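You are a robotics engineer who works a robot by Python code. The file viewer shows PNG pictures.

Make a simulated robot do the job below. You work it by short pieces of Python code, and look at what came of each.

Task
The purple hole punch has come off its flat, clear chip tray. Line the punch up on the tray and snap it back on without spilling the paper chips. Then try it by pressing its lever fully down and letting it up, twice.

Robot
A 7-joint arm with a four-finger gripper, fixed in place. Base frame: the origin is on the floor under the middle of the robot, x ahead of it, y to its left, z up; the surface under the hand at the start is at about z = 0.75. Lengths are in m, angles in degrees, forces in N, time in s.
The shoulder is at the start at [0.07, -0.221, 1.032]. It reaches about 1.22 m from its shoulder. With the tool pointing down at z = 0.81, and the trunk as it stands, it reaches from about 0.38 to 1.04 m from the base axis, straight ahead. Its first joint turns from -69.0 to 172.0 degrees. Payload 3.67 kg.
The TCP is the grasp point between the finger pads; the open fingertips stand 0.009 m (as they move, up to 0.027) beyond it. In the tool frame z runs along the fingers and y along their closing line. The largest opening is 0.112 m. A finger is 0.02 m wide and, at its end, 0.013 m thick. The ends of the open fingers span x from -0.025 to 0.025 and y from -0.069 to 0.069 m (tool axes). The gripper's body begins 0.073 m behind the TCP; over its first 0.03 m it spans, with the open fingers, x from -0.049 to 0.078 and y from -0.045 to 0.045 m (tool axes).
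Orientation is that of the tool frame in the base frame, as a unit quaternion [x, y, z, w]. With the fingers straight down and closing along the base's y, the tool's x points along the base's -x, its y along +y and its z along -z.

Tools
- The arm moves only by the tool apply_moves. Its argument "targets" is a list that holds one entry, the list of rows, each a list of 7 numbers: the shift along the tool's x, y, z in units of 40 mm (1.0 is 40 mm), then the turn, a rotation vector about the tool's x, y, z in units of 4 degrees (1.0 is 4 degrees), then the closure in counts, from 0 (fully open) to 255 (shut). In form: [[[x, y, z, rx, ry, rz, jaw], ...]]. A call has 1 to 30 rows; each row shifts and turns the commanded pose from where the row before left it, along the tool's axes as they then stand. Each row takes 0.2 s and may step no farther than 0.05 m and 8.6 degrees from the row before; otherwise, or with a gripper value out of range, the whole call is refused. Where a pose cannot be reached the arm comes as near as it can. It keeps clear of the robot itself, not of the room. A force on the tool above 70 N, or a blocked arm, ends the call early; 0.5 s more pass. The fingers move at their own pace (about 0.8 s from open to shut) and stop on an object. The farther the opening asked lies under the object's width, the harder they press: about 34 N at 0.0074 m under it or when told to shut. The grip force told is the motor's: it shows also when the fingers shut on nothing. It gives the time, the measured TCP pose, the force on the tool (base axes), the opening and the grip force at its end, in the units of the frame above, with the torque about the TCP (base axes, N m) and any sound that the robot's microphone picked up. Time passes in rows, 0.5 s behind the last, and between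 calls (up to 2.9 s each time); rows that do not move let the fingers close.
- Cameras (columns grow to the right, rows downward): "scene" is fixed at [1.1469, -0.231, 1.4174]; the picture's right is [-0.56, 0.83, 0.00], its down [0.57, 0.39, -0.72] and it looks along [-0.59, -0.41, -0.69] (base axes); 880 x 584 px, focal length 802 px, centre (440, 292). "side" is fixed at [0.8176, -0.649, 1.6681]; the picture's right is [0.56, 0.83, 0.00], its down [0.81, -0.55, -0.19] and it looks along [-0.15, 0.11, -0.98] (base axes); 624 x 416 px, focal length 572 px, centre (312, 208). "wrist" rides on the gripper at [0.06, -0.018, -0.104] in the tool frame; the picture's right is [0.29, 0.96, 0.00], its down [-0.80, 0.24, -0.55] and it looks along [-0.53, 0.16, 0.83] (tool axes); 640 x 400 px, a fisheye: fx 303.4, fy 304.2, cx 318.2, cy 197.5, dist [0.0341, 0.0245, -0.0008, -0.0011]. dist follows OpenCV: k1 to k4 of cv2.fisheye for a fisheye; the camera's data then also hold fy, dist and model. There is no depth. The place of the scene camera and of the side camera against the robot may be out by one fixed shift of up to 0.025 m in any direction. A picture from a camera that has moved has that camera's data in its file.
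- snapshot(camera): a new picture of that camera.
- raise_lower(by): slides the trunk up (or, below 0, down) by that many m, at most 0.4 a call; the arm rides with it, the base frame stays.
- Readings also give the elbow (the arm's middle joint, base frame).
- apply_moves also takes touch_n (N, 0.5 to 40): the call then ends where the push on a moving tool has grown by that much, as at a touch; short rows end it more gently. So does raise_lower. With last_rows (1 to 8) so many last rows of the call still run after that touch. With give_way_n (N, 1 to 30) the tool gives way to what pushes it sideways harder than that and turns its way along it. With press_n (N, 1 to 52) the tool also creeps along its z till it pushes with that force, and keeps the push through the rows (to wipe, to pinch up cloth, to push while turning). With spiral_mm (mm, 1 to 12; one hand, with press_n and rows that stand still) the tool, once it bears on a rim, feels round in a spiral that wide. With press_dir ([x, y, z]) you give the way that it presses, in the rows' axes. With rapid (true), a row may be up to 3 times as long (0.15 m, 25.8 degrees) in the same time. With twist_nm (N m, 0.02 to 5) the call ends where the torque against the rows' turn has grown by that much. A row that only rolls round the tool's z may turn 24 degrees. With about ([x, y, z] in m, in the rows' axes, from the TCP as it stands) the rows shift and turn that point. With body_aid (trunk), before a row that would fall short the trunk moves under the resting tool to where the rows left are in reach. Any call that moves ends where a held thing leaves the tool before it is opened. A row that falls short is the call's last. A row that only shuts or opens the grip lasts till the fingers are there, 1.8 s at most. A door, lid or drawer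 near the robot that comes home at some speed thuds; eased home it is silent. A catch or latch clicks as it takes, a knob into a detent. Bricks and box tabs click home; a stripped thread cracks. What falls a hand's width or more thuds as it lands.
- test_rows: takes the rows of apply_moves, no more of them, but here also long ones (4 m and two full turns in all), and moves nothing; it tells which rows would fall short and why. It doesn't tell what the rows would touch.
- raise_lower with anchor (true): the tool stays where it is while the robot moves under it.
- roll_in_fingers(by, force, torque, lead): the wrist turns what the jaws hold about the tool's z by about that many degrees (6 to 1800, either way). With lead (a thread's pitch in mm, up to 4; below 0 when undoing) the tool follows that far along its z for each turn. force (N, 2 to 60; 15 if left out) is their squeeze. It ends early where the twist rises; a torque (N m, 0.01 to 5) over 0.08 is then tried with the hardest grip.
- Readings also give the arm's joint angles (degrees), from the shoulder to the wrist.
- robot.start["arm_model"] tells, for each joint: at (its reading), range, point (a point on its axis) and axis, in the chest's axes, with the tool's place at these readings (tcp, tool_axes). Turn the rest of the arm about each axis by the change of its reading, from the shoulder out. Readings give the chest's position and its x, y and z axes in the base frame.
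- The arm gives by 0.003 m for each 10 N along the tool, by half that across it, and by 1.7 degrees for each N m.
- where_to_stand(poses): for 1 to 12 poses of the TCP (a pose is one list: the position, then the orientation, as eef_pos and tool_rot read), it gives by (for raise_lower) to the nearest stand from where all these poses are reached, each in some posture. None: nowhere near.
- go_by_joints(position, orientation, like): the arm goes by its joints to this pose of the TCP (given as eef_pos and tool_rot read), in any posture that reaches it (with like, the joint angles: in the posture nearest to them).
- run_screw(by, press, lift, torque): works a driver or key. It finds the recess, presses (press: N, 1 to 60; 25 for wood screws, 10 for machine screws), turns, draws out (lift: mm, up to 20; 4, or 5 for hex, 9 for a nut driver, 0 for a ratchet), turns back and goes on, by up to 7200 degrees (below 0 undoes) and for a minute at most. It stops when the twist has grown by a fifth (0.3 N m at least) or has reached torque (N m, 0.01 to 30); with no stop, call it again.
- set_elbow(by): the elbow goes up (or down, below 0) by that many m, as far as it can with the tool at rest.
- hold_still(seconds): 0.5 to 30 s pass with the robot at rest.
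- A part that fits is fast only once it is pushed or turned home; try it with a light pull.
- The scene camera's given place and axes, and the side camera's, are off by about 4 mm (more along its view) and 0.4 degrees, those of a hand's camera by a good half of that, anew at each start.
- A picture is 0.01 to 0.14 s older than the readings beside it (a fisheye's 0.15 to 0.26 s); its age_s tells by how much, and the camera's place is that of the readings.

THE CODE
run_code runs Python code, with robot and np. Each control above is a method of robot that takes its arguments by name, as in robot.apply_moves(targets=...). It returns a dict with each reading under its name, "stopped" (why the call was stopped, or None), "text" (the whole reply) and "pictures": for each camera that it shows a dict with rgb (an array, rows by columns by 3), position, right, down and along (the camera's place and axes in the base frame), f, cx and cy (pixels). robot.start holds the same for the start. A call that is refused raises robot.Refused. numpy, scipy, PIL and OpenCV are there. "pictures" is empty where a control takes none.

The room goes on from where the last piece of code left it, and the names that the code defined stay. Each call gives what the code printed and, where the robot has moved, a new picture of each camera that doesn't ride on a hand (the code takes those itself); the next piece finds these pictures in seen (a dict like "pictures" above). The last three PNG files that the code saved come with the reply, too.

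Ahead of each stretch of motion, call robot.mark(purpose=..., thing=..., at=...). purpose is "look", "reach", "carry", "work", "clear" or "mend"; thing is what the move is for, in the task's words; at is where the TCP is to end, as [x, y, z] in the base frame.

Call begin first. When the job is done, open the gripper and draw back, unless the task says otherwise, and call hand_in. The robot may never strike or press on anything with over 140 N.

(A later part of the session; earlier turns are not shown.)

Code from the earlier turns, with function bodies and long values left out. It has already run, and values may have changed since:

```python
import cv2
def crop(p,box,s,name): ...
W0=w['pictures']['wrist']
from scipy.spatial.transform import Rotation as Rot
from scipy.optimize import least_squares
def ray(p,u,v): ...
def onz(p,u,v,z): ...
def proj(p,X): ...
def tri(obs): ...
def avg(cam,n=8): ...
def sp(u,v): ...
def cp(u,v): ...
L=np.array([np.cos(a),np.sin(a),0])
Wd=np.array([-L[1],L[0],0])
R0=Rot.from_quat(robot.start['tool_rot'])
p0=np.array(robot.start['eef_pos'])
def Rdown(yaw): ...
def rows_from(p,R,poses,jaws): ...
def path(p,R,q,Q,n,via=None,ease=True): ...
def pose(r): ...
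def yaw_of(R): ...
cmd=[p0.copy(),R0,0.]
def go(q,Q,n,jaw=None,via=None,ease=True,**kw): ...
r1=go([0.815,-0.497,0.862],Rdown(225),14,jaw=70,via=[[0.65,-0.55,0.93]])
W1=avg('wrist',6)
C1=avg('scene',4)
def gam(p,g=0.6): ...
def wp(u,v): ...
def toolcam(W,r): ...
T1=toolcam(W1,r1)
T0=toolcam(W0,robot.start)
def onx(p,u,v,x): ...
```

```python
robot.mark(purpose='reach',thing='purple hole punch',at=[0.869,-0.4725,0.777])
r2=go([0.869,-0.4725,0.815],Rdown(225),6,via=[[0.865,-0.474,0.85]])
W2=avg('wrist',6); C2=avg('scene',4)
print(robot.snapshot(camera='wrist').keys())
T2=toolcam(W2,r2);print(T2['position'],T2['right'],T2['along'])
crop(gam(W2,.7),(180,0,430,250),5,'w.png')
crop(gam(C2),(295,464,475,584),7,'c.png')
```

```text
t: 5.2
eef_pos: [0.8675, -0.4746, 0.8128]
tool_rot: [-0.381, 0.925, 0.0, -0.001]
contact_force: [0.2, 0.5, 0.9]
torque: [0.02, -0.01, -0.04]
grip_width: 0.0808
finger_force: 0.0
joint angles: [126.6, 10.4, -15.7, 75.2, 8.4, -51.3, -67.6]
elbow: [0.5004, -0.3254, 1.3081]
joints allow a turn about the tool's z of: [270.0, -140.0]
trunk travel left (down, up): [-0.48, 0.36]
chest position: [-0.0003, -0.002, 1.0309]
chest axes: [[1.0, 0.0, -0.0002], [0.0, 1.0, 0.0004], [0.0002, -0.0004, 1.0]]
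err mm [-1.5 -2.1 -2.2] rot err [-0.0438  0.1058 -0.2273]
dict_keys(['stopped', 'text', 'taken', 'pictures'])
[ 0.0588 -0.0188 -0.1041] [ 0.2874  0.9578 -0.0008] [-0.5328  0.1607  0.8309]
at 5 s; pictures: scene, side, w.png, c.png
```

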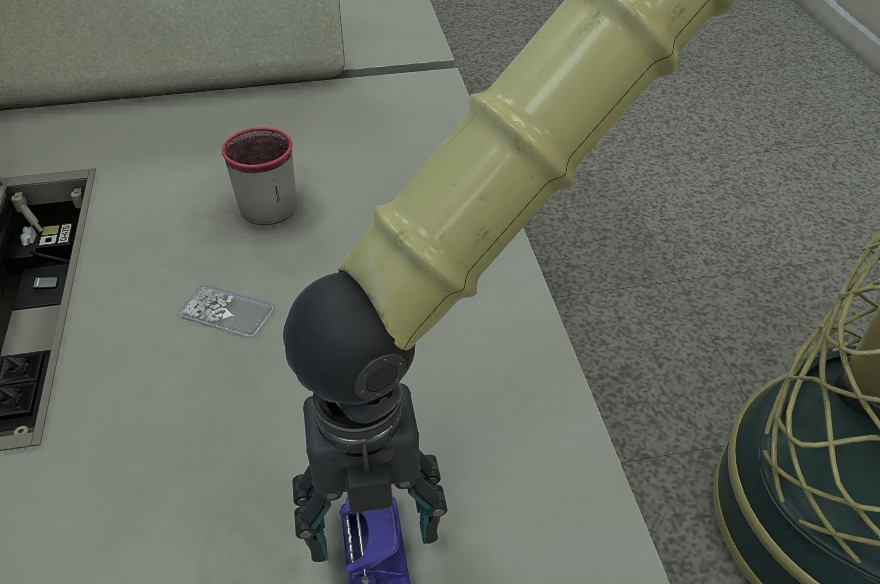

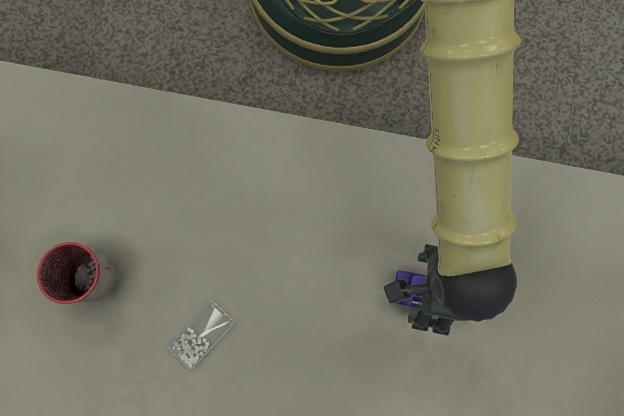

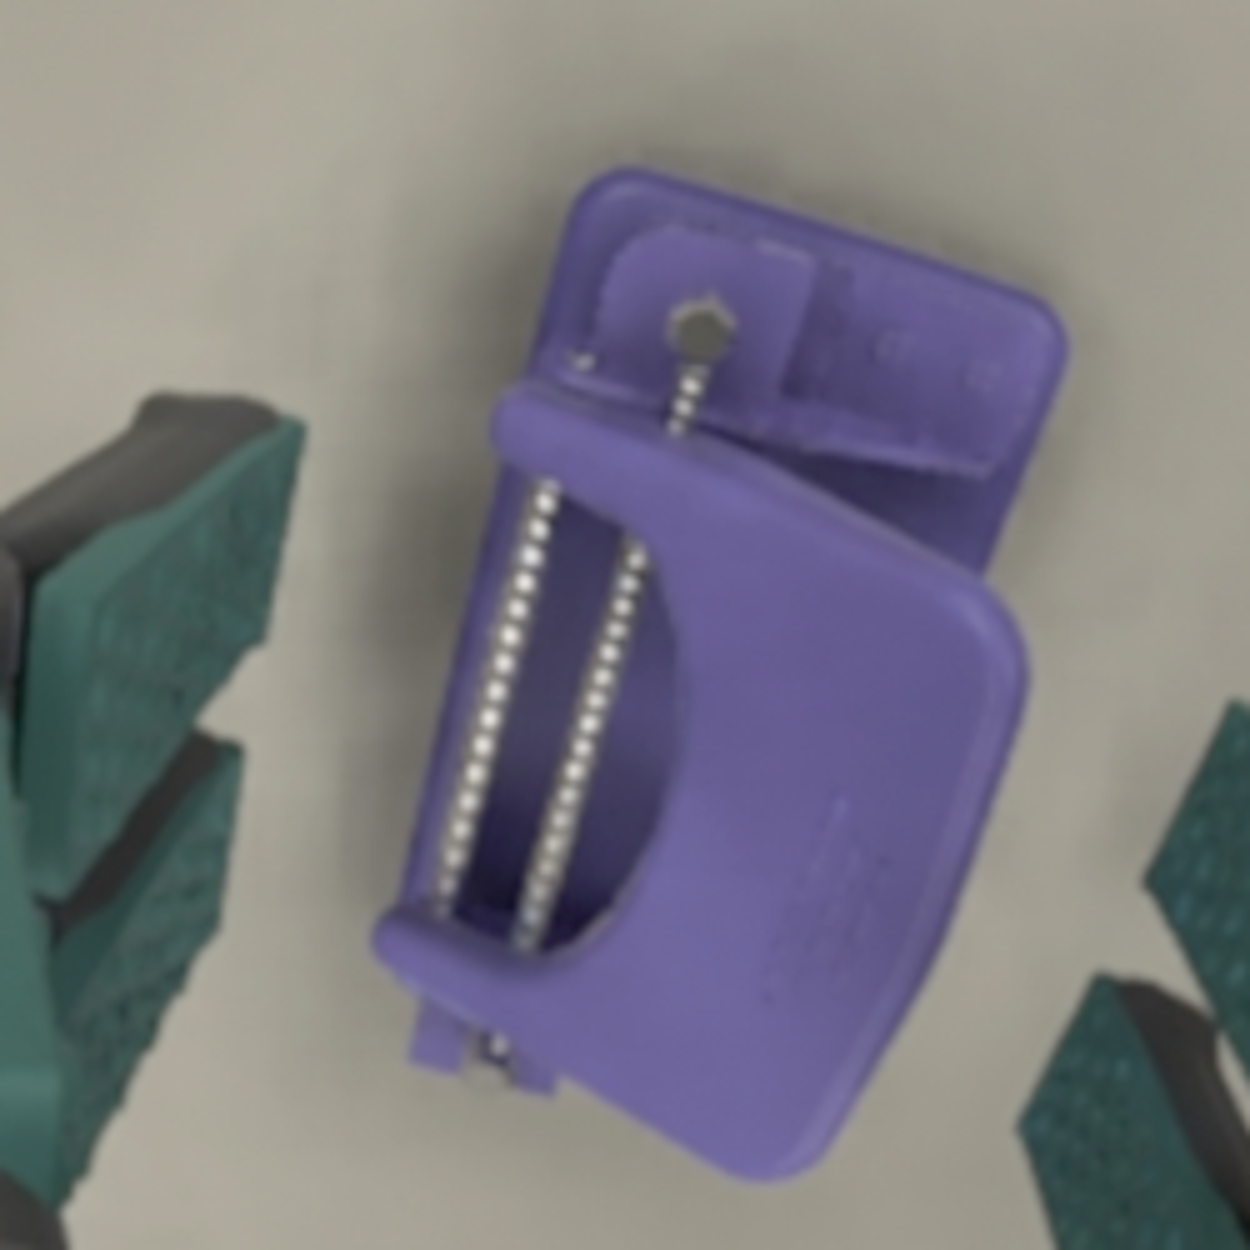

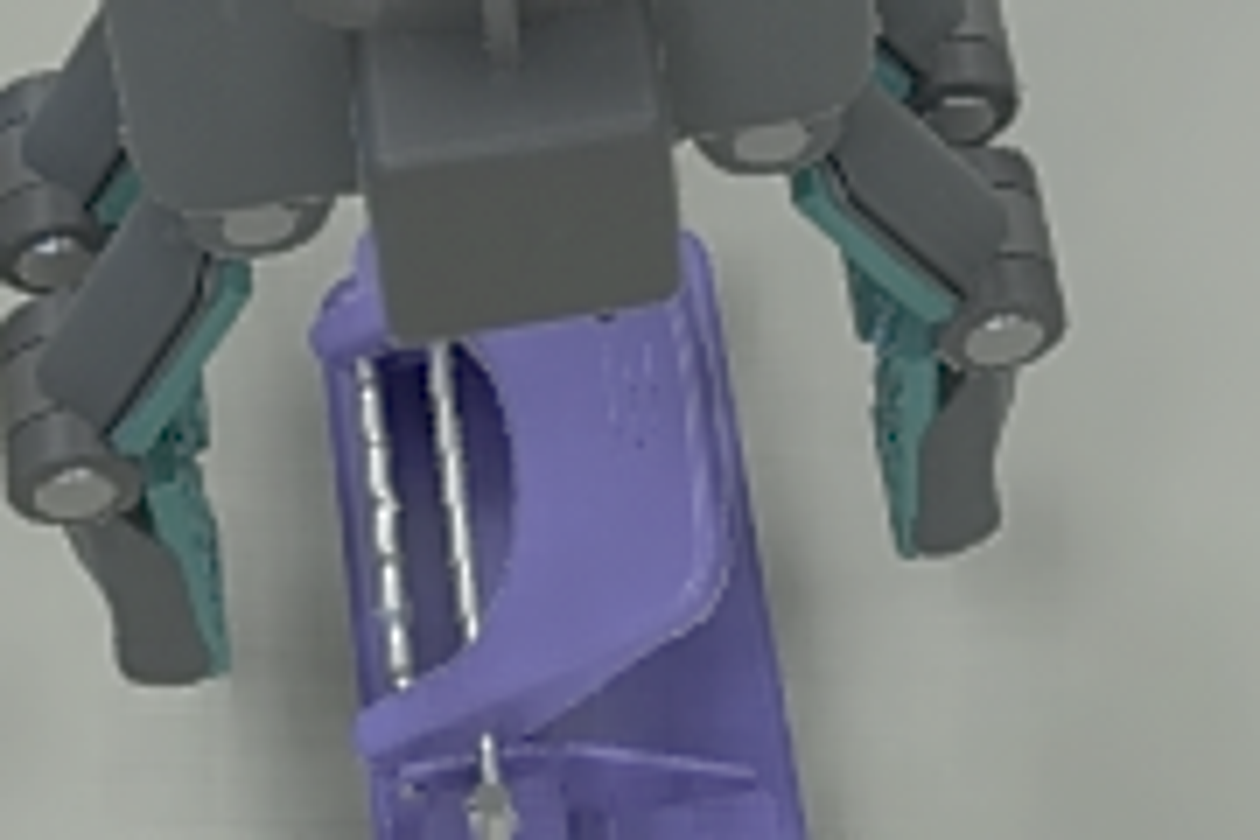

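```python
h2=robot.hold_still(seconds=0.5); print(h2['text'])
W2b=avg('wrist',6); T2=toolcam(W2b,h2); print(W2['position'],W2b['position'],T2['position'],T2['right'],T2['along'])
print(np.abs(W2['rgb'].astype(int)-W2b['rgb']).mean(), cv2.phaseCorrelate(W2['rgb'][20:250,250:400,1].astype(float),W2b['rgb'][20:250,250:400,1].astype(float)))
def wp2(u,v): return (W2,180+u/5,v/5)
cc=np.array([0.869,-0.4725,0])
for n,a,b in [('pinA',(398,325),(701,333)),('pinB',(259,997),(487,1080)),('ribtip',(733,402),(995,474)),('dimple',(718,297),(982,376)),('dimple2',(622,272),(895,347)),('legA',(218,405),(492,428)),('legB',(146,863),(373,938)),('corner',(803,222),(1055,310)),('corner2',(335,115),(592,180)),('levB',(535,1097),(800,1172))]:
    X,r=tri([wp(*a),wp2(*b)]); print(n,X,np.round([(X-cc)@L,(X-cc)@Wd],4),r)
for z in (0.75,0.755,0.76):
  o=[]
  for u,v in [(680,175),(1010,284),(1062,385),(990,570),(565,225),(402,890)]:
    X=onz(*wp2(u,v),z); o.append(np.round([(X-cc)@L*1000,(X-cc)@Wd*1000],1))
  print(z,o)
```

```text
t: 5.7
eef_pos: [0.8676, -0.4746, 0.8127]
tool_rot: [-0.381, 0.925, 0.0, -0.001]
contact_force: [-0.3, 0.0, -0.8]
mean force: [-0.26, 0.05, 0.12]
torque: [-0.02, 0.01, 0.02]
grip_width: 0.0808
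finger_force: 0.1
joint angles: [126.6, 10.4, -15.7, 75.2, 8.4, -51.3, -67.6]
elbow: [0.5004, -0.3254, 1.3081]
trunk travel left (down, up): [-0.48, 0.36]
chest position: [-0.0002, -0.002, 1.0309]
chest axes: [[1.0, 0.0, -0.0003], [0.0, 1.0, 0.0005], [0.0003, -0.0005, 1.0]]
[ 0.8392 -0.5293  0.917 ] [ 0.8392 -0.5294  0.917 ] [ 0.0589 -0.0188 -0.1042] [ 0.2876  0.9578 -0.0008] [-0.5329  0.1608  0.8308]
4.72191796875 ((-0.2128548145957012, -0.7331954128818978), 0.9662304382839952)
pinA [ 0.8481 -0.51    0.7883] [-0.0413 -0.0116] [array([-0.5, -0.4]), array([0.7, 0.7])]
pinB [ 0.9052 -0.453   0.7879] [ 0.0393 -0.0119] [array([-0.2, -0.5]), array([0.3, 0.8])]
ribtip [ 0.8302 -0.4809  0.7673] [-0.0334  0.0216] [array([-0.1, -0.2]), array([0.2, 0.3])]
dimple [ 0.8269 -0.4899  0.7628] [-0.042   0.0177] [array([0.1, 0.1]), array([-0.1, -0.1])]
dimple2 [ 0.8336 -0.4971  0.7642] [-0.0423  0.0078] [array([0.3, 0.4]), array([-0.4, -0.5])]
legA [ 0.8678 -0.5114  0.7868] [-0.0284 -0.0266] [array([-0.3, -0.2]), array([0.5, 0.4])]
legB [ 0.9061 -0.4731  0.7869] [ 0.0257 -0.0268] [array([-0.4, -0.6]), array([0.7, 0.9])]
corner [ 0.8164 -0.4913  0.7571] [-0.0504  0.0241] [array([-0., -0.]), array([0.1, 0.1])]
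corner2 [ 0.8523 -0.5248  0.7573] [-0.0489 -0.025 ] [array([-0.2, -0.1]), array([0.3, 0.3])]
levB [ 0.8761 -0.4384  0.8045] [0.0292 0.019 ] [array([-0.1, -0.8]), array([0.2, 1.2])]
0.75 [array([-51.4, -16.8]), array([-51. ,  20.2]), array([-42.3,  29.7]), array([-19.4,  29.6]), array([-43., -27.]), array([ 41.5, -27.1])]
0.755 [array([-51.7, -16.9]), array([-51.3,  19.1]), array([-42.9,  28.2]), array([-20.6,  28.2]), array([-43.6, -26.7]), array([ 38.5, -26.9])]
0.76 [array([-52. , -16.9]), array([-51.6,  17.9]), array([-43.5,  26.8]), array([-21.9,  26.7]), array([-44.1, -26.5]), array([ 35.4, -26.6])]
at 6 s; pictures: scene, side
```

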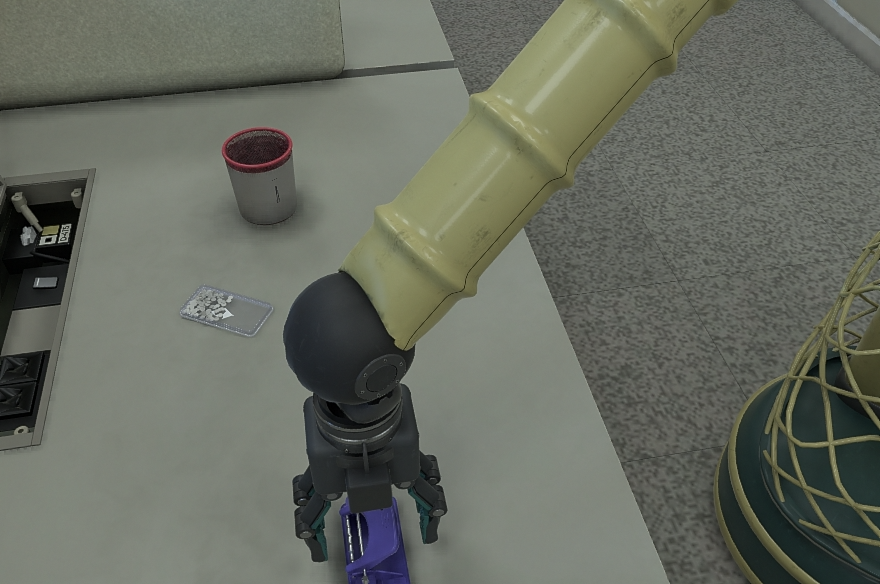

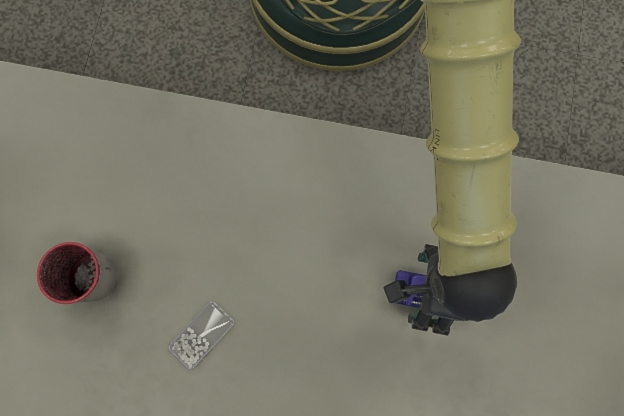

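```python
robot.mark(purpose='reach',thing='purple hole punch',at=[0.868,-0.474,0.778])
def rel(steps,jaw,**kw):
    # steps in mm / deg along tool axes
    js=jaw if isinstance(jaw,list) else [jaw]*len(steps)
    rows=[]
    for s,j in zip(steps,js):
        s=list(s)+[0]*(6-len(s)); rows.append([s[0]/40,s[1]/40,s[2]/40,s[3]/4,s[4]/4,s[5]/4,j])
    r=robot.apply_moves(targets=[[list(map(float,x)) for x in rows]],**kw); print(r['text']); return r
r3=rel([(0,0,10),(0,0,10),(0,0,6),(0,0,3),(0,0,2)]+[(0,0,1)]*10+[(0,0,-2.5),(0,0,0)],108,touch_n=2.5,last_rows=2)
W3=avg('wrist',6); C3=avg('scene',4)
crop(gam(W3,.7),(180,0,480,260),4,'w.png')
crop(gam(C3),(295,464,475,584),7,'c.png')
```

```text
t: 10.4
eef_pos: [0.8685, -0.4739, 0.777]
tool_rot: [-0.381, 0.925, 0.0, -0.001]
contact_force: [0.1, -0.3, 0.8]
torque: [0.01, -0.01, 0.01]
grip_width: 0.0645
finger_force: 0.2
joint angles: [124.1, 11.0, -14.8, 75.0, 8.3, -48.9, -67.5]
elbow: [0.5124, -0.3296, 1.2888]
joints allow a turn about the tool's z of: [270.0, -140.0]
a touch in row 15; it went on from row 16
trunk travel left (down, up): [-0.48, 0.36]
chest position: [-0.0001, -0.0021, 1.0309]
chest axes: [[1.0, 0.0, -0.0004], [0.0, 1.0, 0.0006], [0.0004, -0.0006, 1.0]]
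at 10 s; pictures: scene, side, w.png, c.png
```

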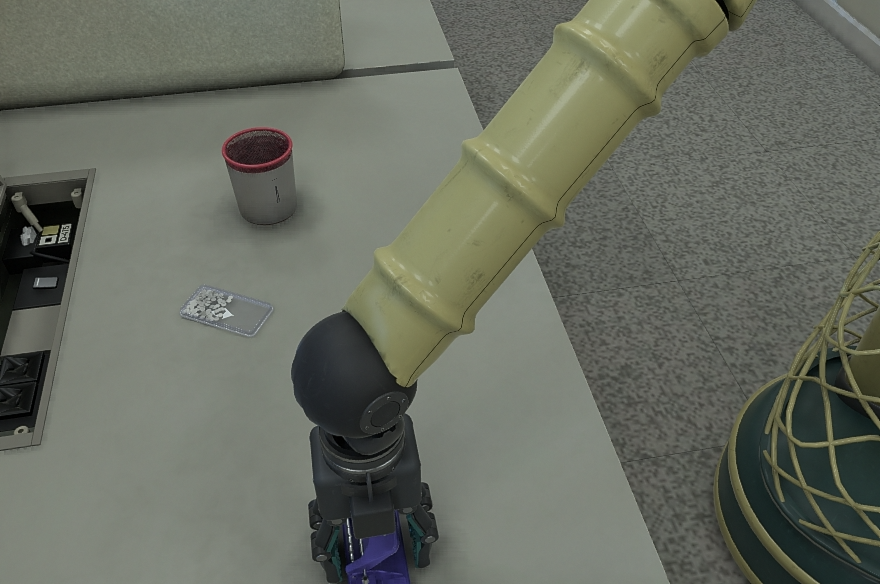

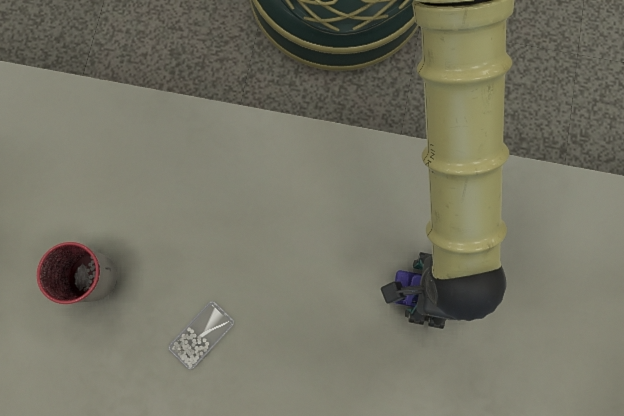

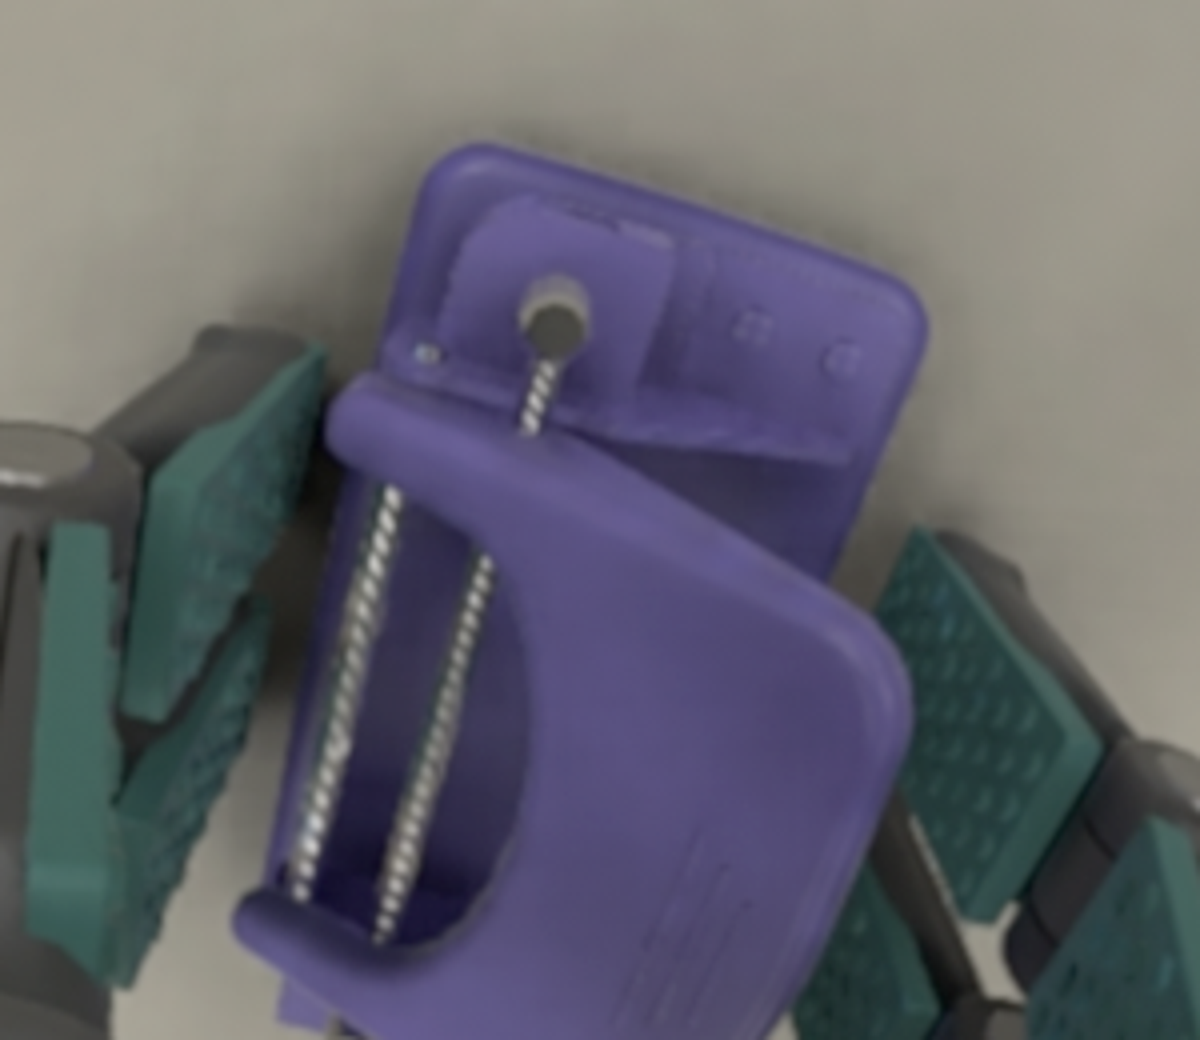

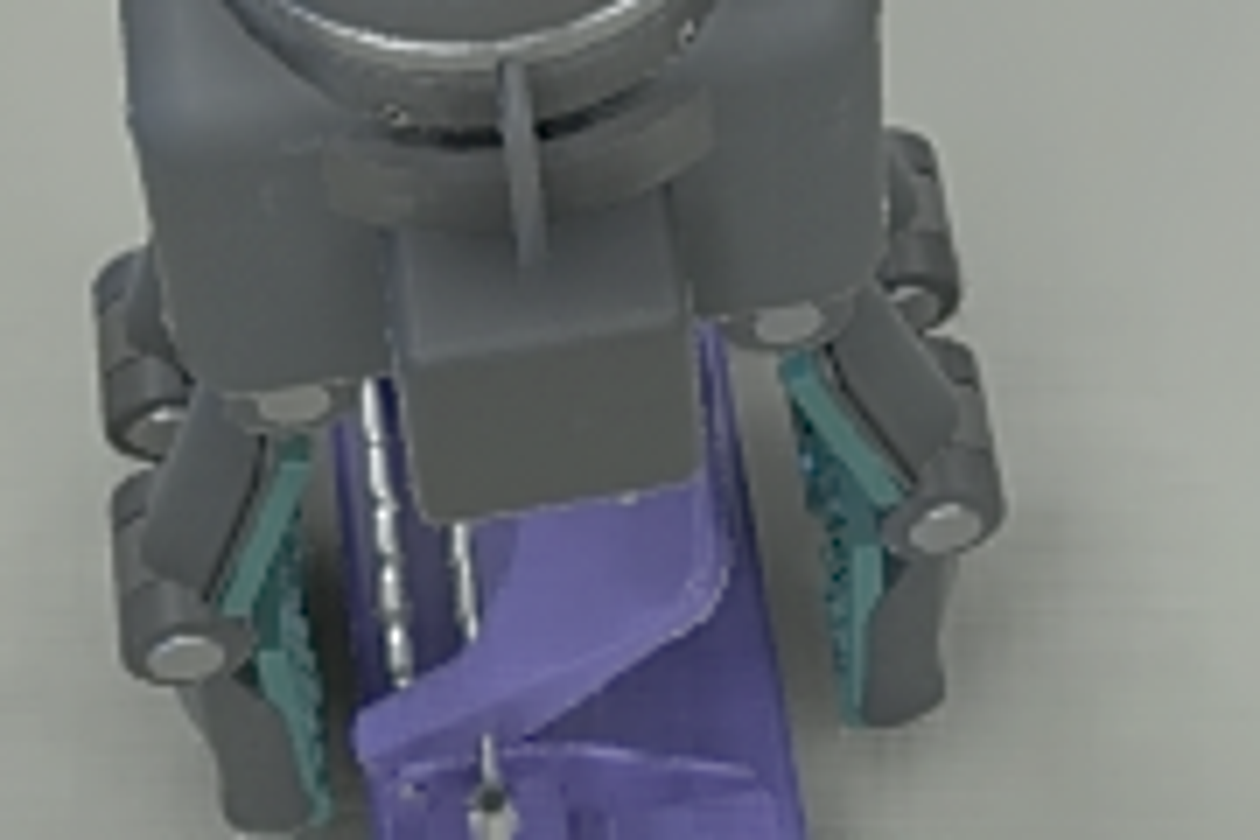

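```python
robot.mark(purpose='reach',thing='purple hole punch',at=[0.8685,-0.4739,0.779])
r4=rel([(0,0,-1.2),(0,0,-0.8),(0,0,0),(0,0,0),(0,0,0),(0,0,0)],[115,125,140,165,165,165])
W4=avg('wrist',6); C4=avg('scene',4)
crop(gam(W4,.7),(180,0,480,260),4,'w.png')
crop(gam(C4),(295,464,475,584),7,'c.png')
```

```text
t: 11.8
eef_pos: [0.8692, -0.4738, 0.7794]
tool_rot: [-0.381, 0.925, 0.0, -0.001]
contact_force: [-0.8, 0.2, 2.5]
mean force: [-0.15, 0.24, 0.9]
torque: [0.08, 0.05, 0.01]
grip_width: 0.0526
finger_force: 33.3
joint angles: [124.2, 11.0, -14.8, 75.0, 8.2, -49.1, -67.5]
elbow: [0.5117, -0.329, 1.2889]
joints allow a turn about the tool's z of: [270.0, -140.0]
trunk travel left (down, up): [-0.48, 0.36]
chest position: [-0.0003, -0.0019, 1.0309]
chest axes: [[1.0, 0.0, -0.0002], [0.0, 1.0, 0.0004], [0.0002, -0.0004, 1.0]]
at 12 s; pictures: scene, side, w.png, c.png
```

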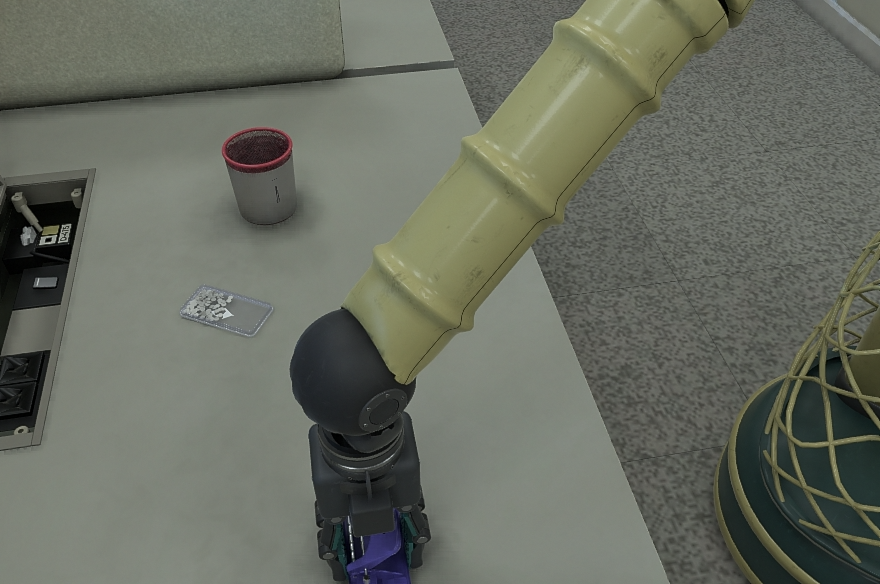

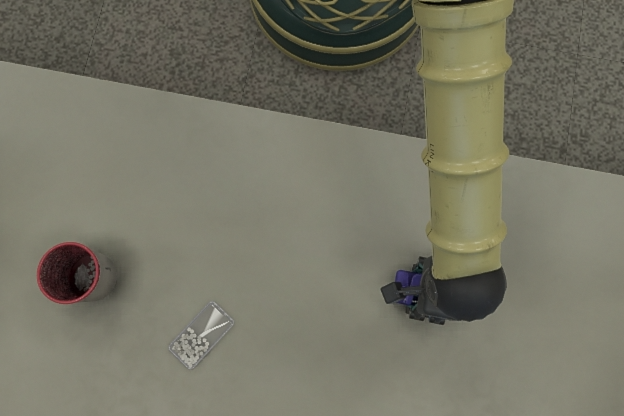

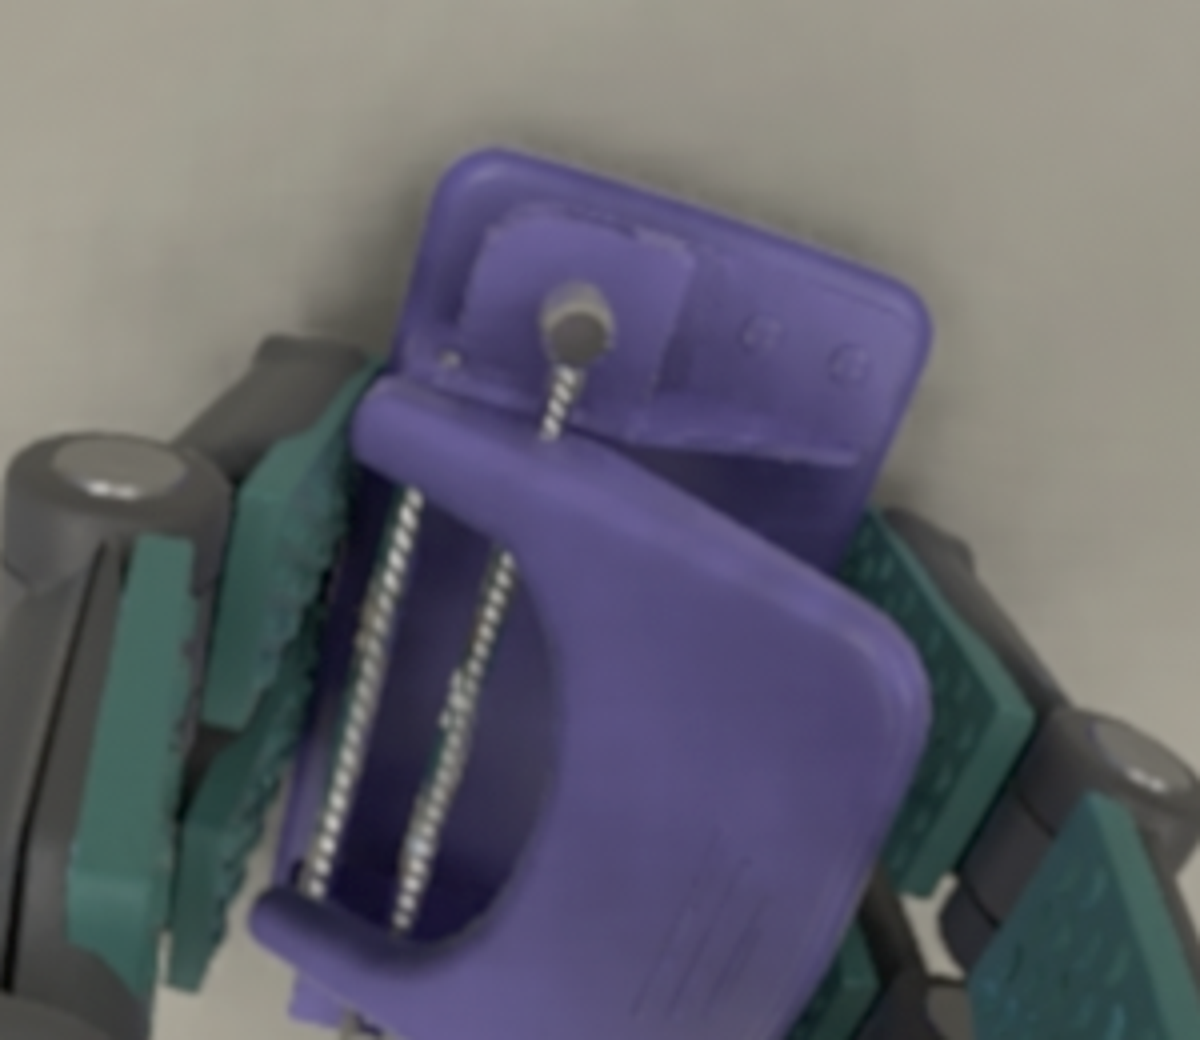

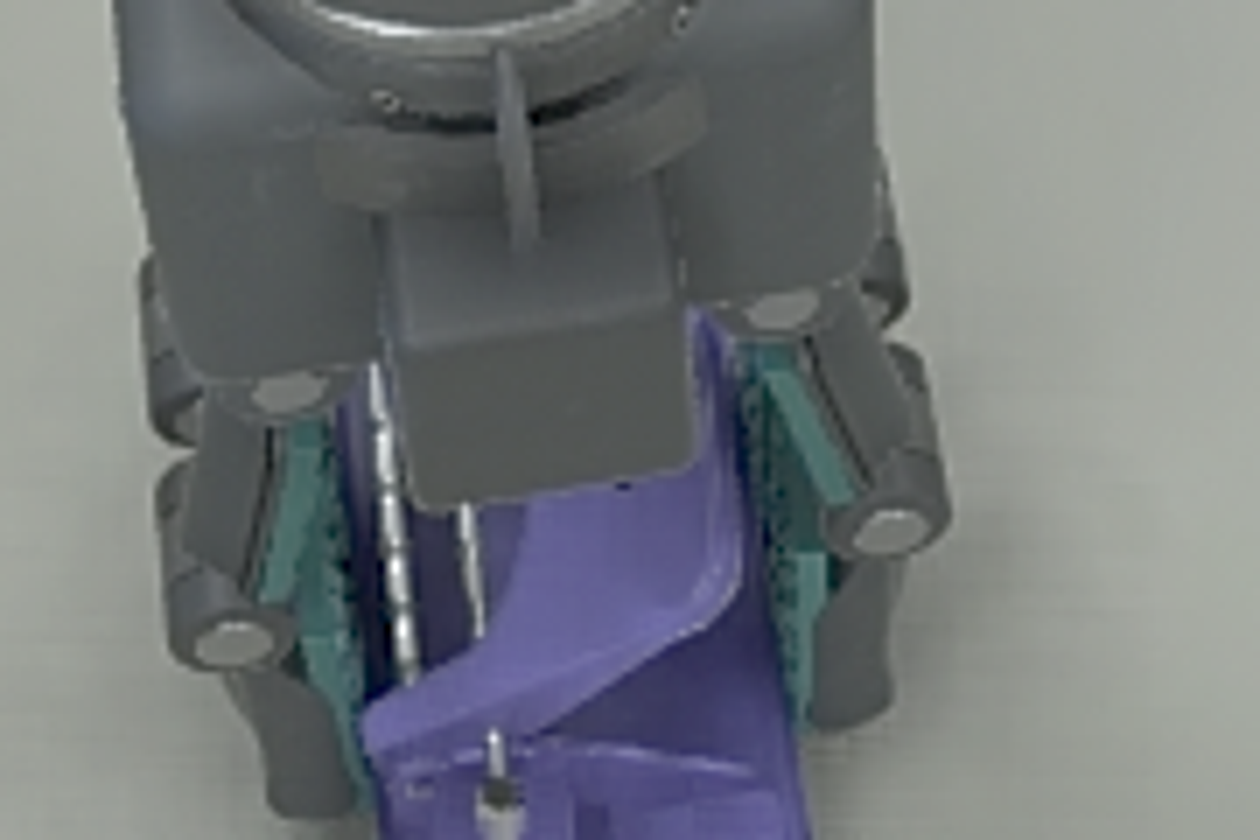

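```python
robot.mark(purpose='carry',thing='purple hole punch',at=[0.726,-0.802,0.785])
r5=rel([(0,0,-3),(0,0,-7),(0,0,-10),(0,0,-6),(0,0,0),(0,0,0)],165)
W5=avg('wrist',6); C5=avg('scene',4)
crop(gam(W5,.7),(180,0,480,300),4,'w.png')
crop(gam(W3,.7),(180,0,480,300),4,'w3.png')
crop(gam(C5),(295,464,475,584),7,'c.png')
```

```text
t: 13.1
eef_pos: [0.8687, -0.4744, 0.8045]
tool_rot: [-0.381, 0.925, 0.0, 0.0]
contact_force: [-0.2, 0.4, -1.2]
mean force: [0.31, -0.37, -1.25]
torque: [0.01, 0.0, 0.0]
grip_width: 0.0526
finger_force: 33.2
joint angles: [126.1, 10.7, -15.1, 75.2, 7.7, -50.7, -67.2]
elbow: [0.5012, -0.3268, 1.3009]
joints allow a turn about the tool's z of: [270.0, -140.0]
trunk travel left (down, up): [-0.48, 0.36]
chest position: [-0.0001, -0.0021, 1.0309]
chest axes: [[1.0, 0.0, -0.0004], [0.0, 1.0, 0.0005], [0.0004, -0.0005, 1.0]]
at 13 s; pictures: scene, side, w.png, w3.png, c.png
```

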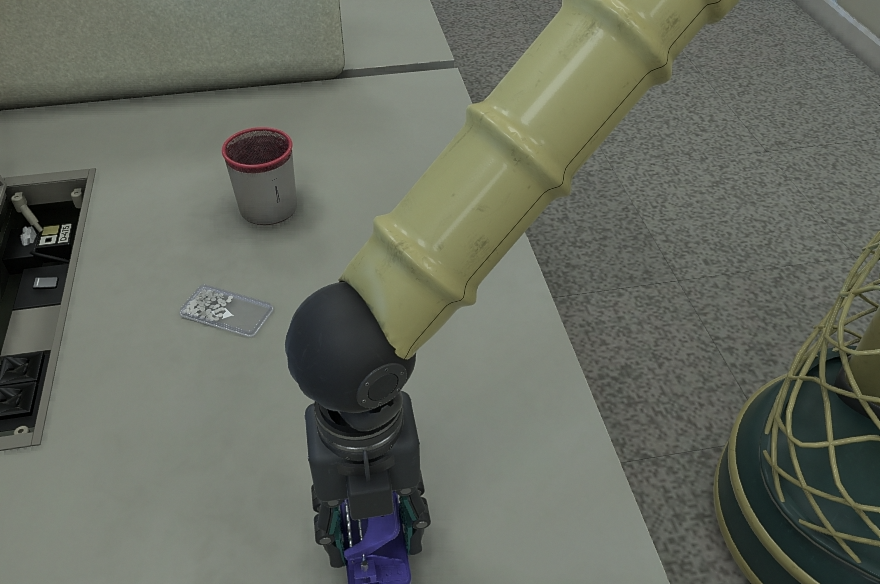

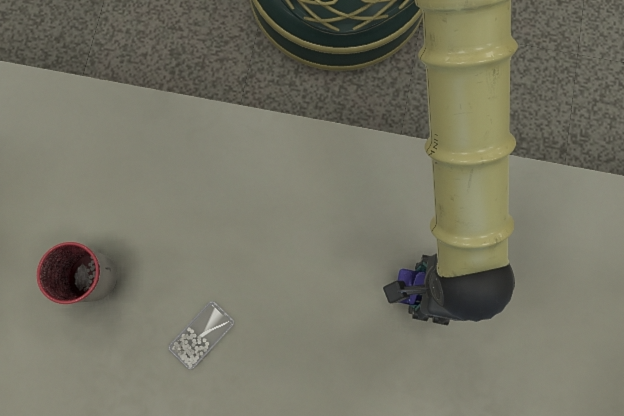

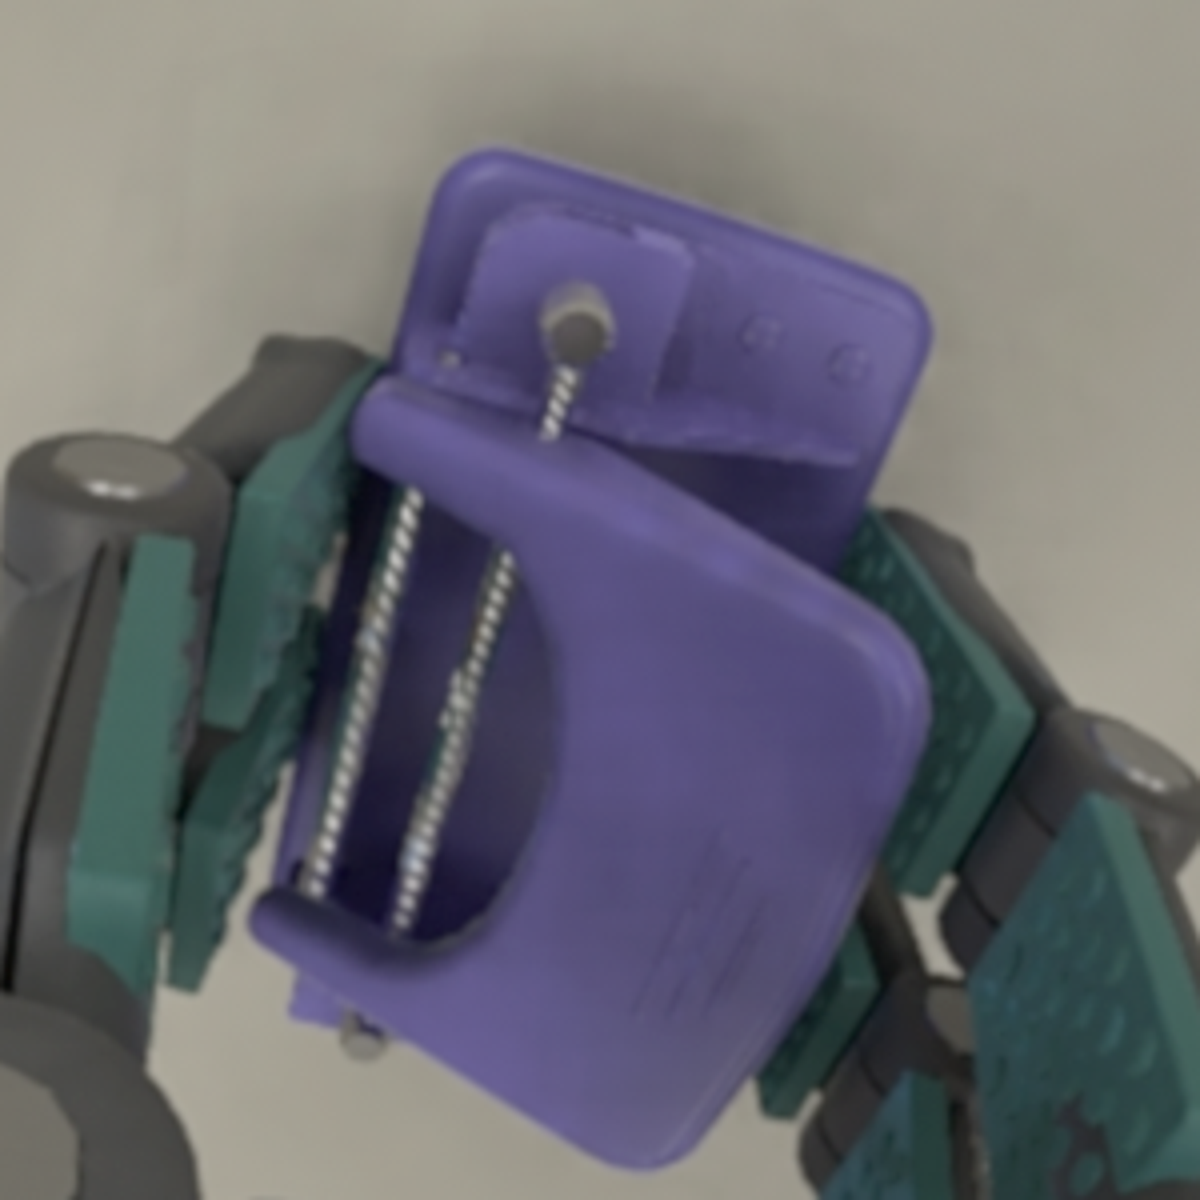

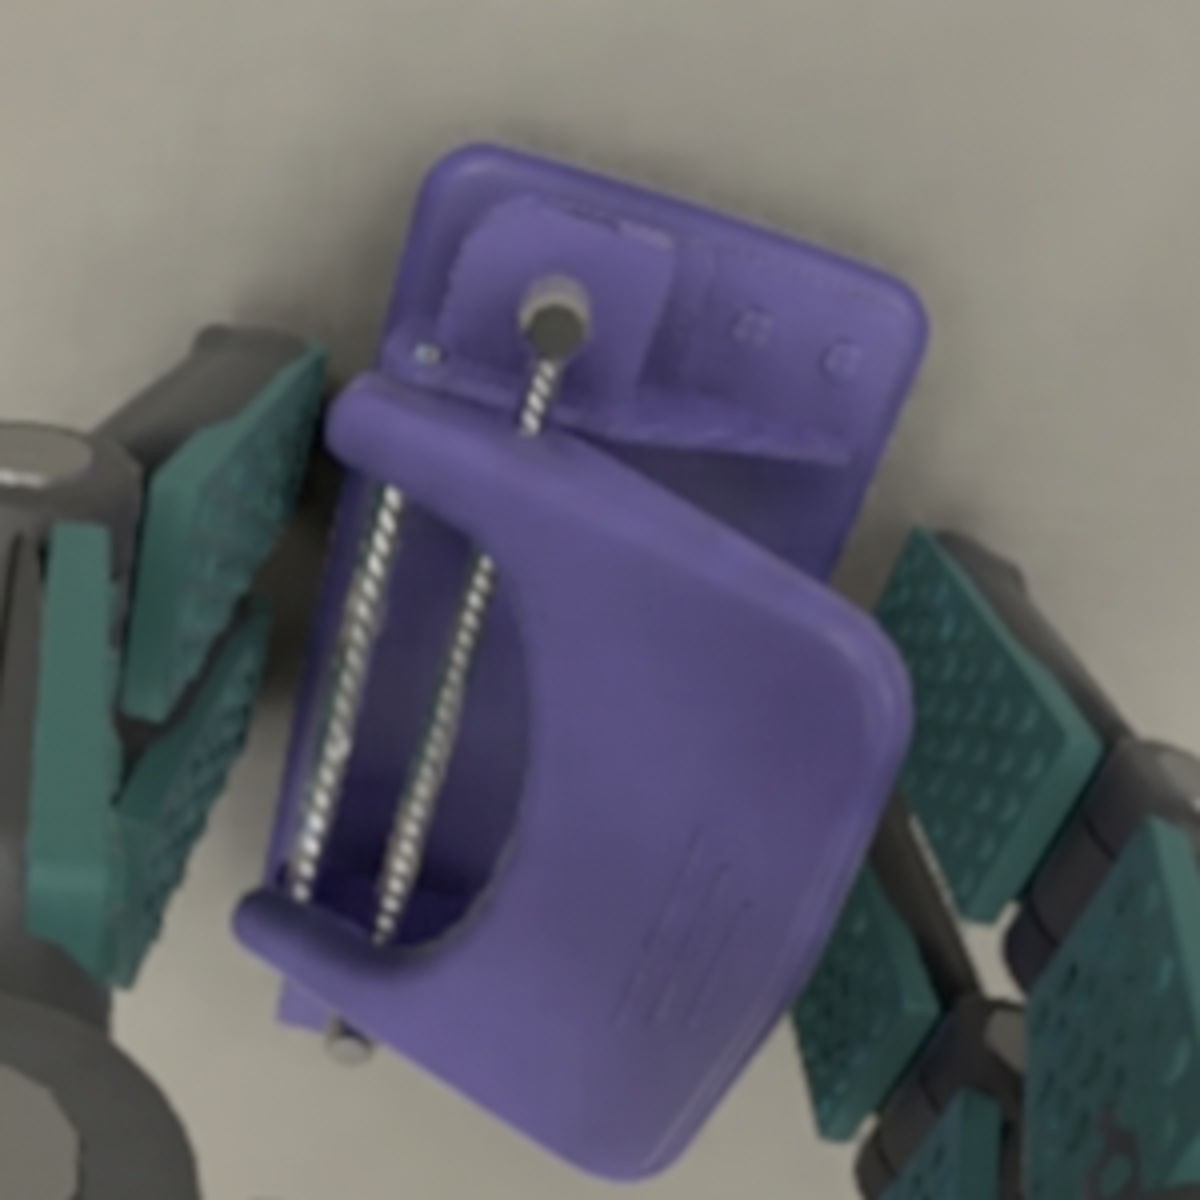

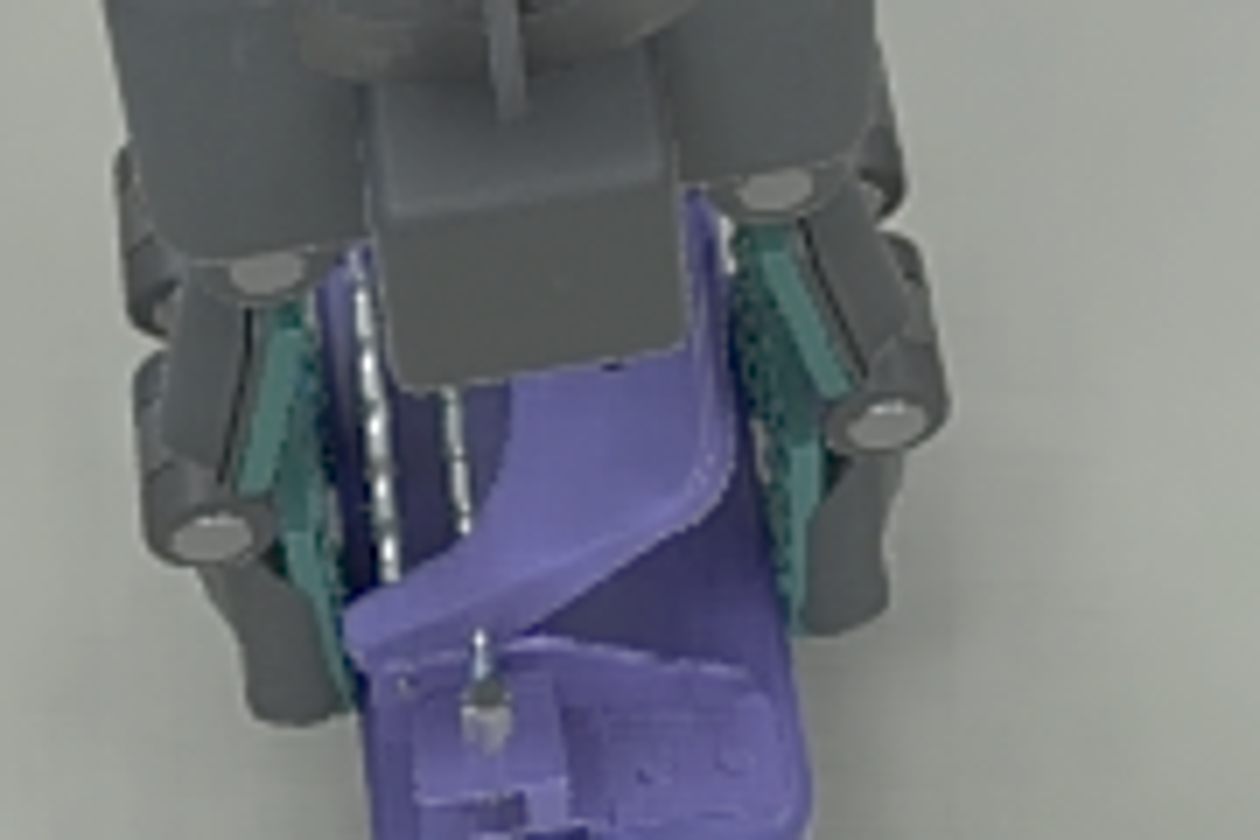

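```python
Ts=[toolcam(W,r) for W,r in[(W0,robot.start),(W1,r1),(W2b,h2),(W3,r3),(W4,r4),(W5,r5)]]
for T in Ts: print(T['position'],T['right'],T['along'])
TM=dict(Ts[0]); TM['position']=np.mean([T['position'] for T in Ts],0)
Rm=Rot.from_matrix(np.mean([np.c_[T['right'],T['down'],T['along']] for T in Ts],0)).as_matrix()
TM['right'],TM['down'],TM['along']=Rm.T
def campose(W):
    R=Rot.from_matrix(np.c_[W['right'],W['down'],W['along']]@Rm.T); return W['position']-R.apply(TM['position']),R
for W in (W0,W1,W2b,W3,W4,W5):
    p,R=campose(W); print(p,yaw_of(R),R.inv().apply([0,0,-1]))
def track(A,B,u,v,guess,h=8,s=4):
    a=cv2.resize(A['rgb'],None,fx=s,fy=s,interpolation=cv2.INTER_CUBIC).astype(np.float32);b=cv2.resize(B['rgb'],None,fx=s,fy=s,interpolation=cv2.INTER_CUBIC).astype(np.float32)
    U,V=int(round(u*s)),int(round(v*s));H=h*s;m=3*s;gu,gv=int(round(guess[0]*s)),int(round(guess[1]*s))
    res=cv2.matchTemplate(b[gv-H-m:gv+H+m,gu-H-m:gu+H+m],a[V-H:V+H,U-H:U+H],cv2.TM_CCOEFF_NORMED)
    _,mx,_,l=cv2.minMaxLoc(res); return (gu-m+l[0])/s,(gv-m+l[1])/s,mx
F=[('pinA',(555,333),(577,339),.7875),('pinB',(349,1048),(364,1043),.7875),('dim1',(841,360),(850,363),.7625),('dim2',(754,326),(762,331),.7625),('rib',(848,462),(857,463),.767),('legA',(335,425),(361,425),.786),('legB',(240,918),(257,915),.786),('c1',(915,292),(920,294),.757),('c2',(447,155),(461,160),.757),('levB',(640,1175),(655,1165),.806),('levA',(890,640),(909,641),.806),('axle',(428,353),(449,358),.778),('txt',(680,930),(700,925),.80),('blk',(280,1020),(293,1015),.775)]
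p3,R3=campose(W3)
Xs=[];Us=[]
for n,a,b,z in F:
    u,v=180+a[0]/4,a[1]/4; X=onz(W3,u,v,z); t=track(W3,W4,u,v,(180+b[0]/4,b[1]/4),h=20 if n=='txt' else 7)
    print(n,np.round([(X-cc)@L*1e3,(X-cc)@Wd*1e3],1),b,((t[0]-180)*4,t[1]*4),round(t[2],2)); Xs.append(R3.inv().apply(X-p3)); Us.append([(t[0]+180+b[0]/4)/2,(t[1]+b[1]/4)/2])
Xs=np.array(Xs);Us=np.array(Us); o=np.array([0,0.001,0.026])
f=lambda x:(proj(TM,Rot.from_rotvec(x[:3]).apply(Xs-o)+o+x[3:])-Us).ravel()
s=least_squares(f,np.zeros(6),loss='soft_l1',f_scale=.3); print(np.degrees(s.x[:3]),s.x[3:]*1e3,np.round(s.fun,1))
dH=s.x.copy()
```

```text
[ 0.0606 -0.0188 -0.1034] [0.2875 0.9578 0.0011] [-0.5285  0.1577  0.8342]
[ 0.0607 -0.018  -0.106 ] [0.2906 0.9568 0.0005] [-0.5298  0.1606  0.8327]
[ 0.0589 -0.0188 -0.1042] [ 0.2876  0.9578 -0.0008] [-0.5329  0.1608  0.8308]
[ 0.0604 -0.0183 -0.1046] [ 0.2879  0.9577 -0.0012] [-0.5317  0.1609  0.8315]
[ 0.0609 -0.0178 -0.1043] [ 0.2893  0.9573 -0.0001] [-0.5328  0.1611  0.8308]
[ 0.0586 -0.0183 -0.1033] [ 0.2887  0.9573 -0.0009] [-0.5312  0.161   0.8318]
[ 0.4265 -0.5975  0.9813] 179.93454063853972 [-0.0014  0.0004  1.    ]
[ 0.814  -0.4978  0.8617] 224.89260351106256 [-0.003   0.0003  1.    ]
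[ 0.8688 -0.474   0.8127] 224.71056042051623 [ 0.    -0.002  1.   ]
[ 0.8682 -0.474   0.7774] 224.73120831354353 [-0.0013 -0.0019  1.    ]
[ 0.8683 -0.4739  0.7795] 224.81581990545212 [ 0.0002 -0.0012  1.    ]
[ 0.8696 -0.4733  0.8035] 224.77882521143908 [ 0.0001 -0.0007  1.    ]
pinA [-42.1 -12.4] (577, 339) (580.0, 340.0) 0.89
pinB [ 37.8 -12.8] (364, 1043) (364.0, 1043.0) 0.98
dim1 [-43.   17.2] (850, 363) (849.0, 364.0) 0.9
dim2 [-43.5   7.7] (762, 331) (764.0, 331.0) 0.94
rib [-34.2  20.4] (857, 463) (854.0, 465.0) 0.94
legA [-29.8 -27.4] (361, 425) (364.0, 426.0) 0.97
legB [ 23.9 -27.3] (257, 915) (259.0, 917.0) 0.93
c1 [-51.6  23.7] (920, 294) (919.0, 296.0) 0.99
c2 [-50.4 -25.7] (461, 160) (461.0, 160.0) 0.99
levB [28.  16.9] (655, 1165) (657.0, 1164.0) 1.0
levA [-32.3  15.2] (909, 641) (909.0, 642.0) 0.99
axle [-35.5 -21.8] (449, 358) (452.0, 360.0) 0.81
txt [ 1.6 11.9] (700, 925) (702.0, 924.0) 0.79
blk [ 48.8 -21.3] (293, 1015) (293.0, 1016.0) 0.99
[1.2022 0.0379 0.2799] [-0.3447  1.1204  1.8211] [ 0.2  0.1  0.2  0.  -0.2  0.1  0.3 -0.2  0.1 -0.  -0.6  0.9 -0.  -0.1
  0.1  0.4  0.2  0.   0.3 -0.1  0.1 -0.1 -0.3 -0.3 -0.7 -0.2 -0.2  0.1]
at 13 s; pictures: none, as the robot has not moved
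```

```python
from PIL import ImageDraw
def rrect(a,b,r,n=8):
    pts=[]
    for (sx,sy),a0 in zip([(1,1),(-1,1),(-1,-1),(1,-1)],[0,90,180,270]):
        for t in np.radians(np.linspace(a0,a0+90,n)): pts.append([sx*(a-r)+r*np.cos(t),sy*(b-r)+r*np.sin(t),0])
    pts.append(pts[0]);pts=np.array(pts);out=[]
    for p,q in zip(pts[:-1],pts[1:]):
        k=max(1,int(np.linalg.norm(q-p)/0.002))
        for i in range(k): out.append(p+(q-p)*i/k)
    return np.array(out)
def overlay(p,box,s,curves,name=None,g=0.7):
    im=crop(gam(p,g),box,s,None); d=ImageDraw.Draw(im)
    for X,col in curves:
        for u,v in (proj(p,X)-box[:2])*s: d.ellipse([u-1,v-1,u+1,v+1],fill=col)
    if name: im.save(name)
    return im
T=dict(TM);T['rgb']=W5['rgb']
rr=rrect(.051,.027,.006)
overlay(T,(160,0,560,300),3,[(rr+[0.001,0.001,0.028],'red'),(rr+[0.012,0.03,0.055],'yellow'),(rr+[0.013,0.001,0.05],'cyan')],'w.png')
```

```text
at 13 s; pictures: w.png
```

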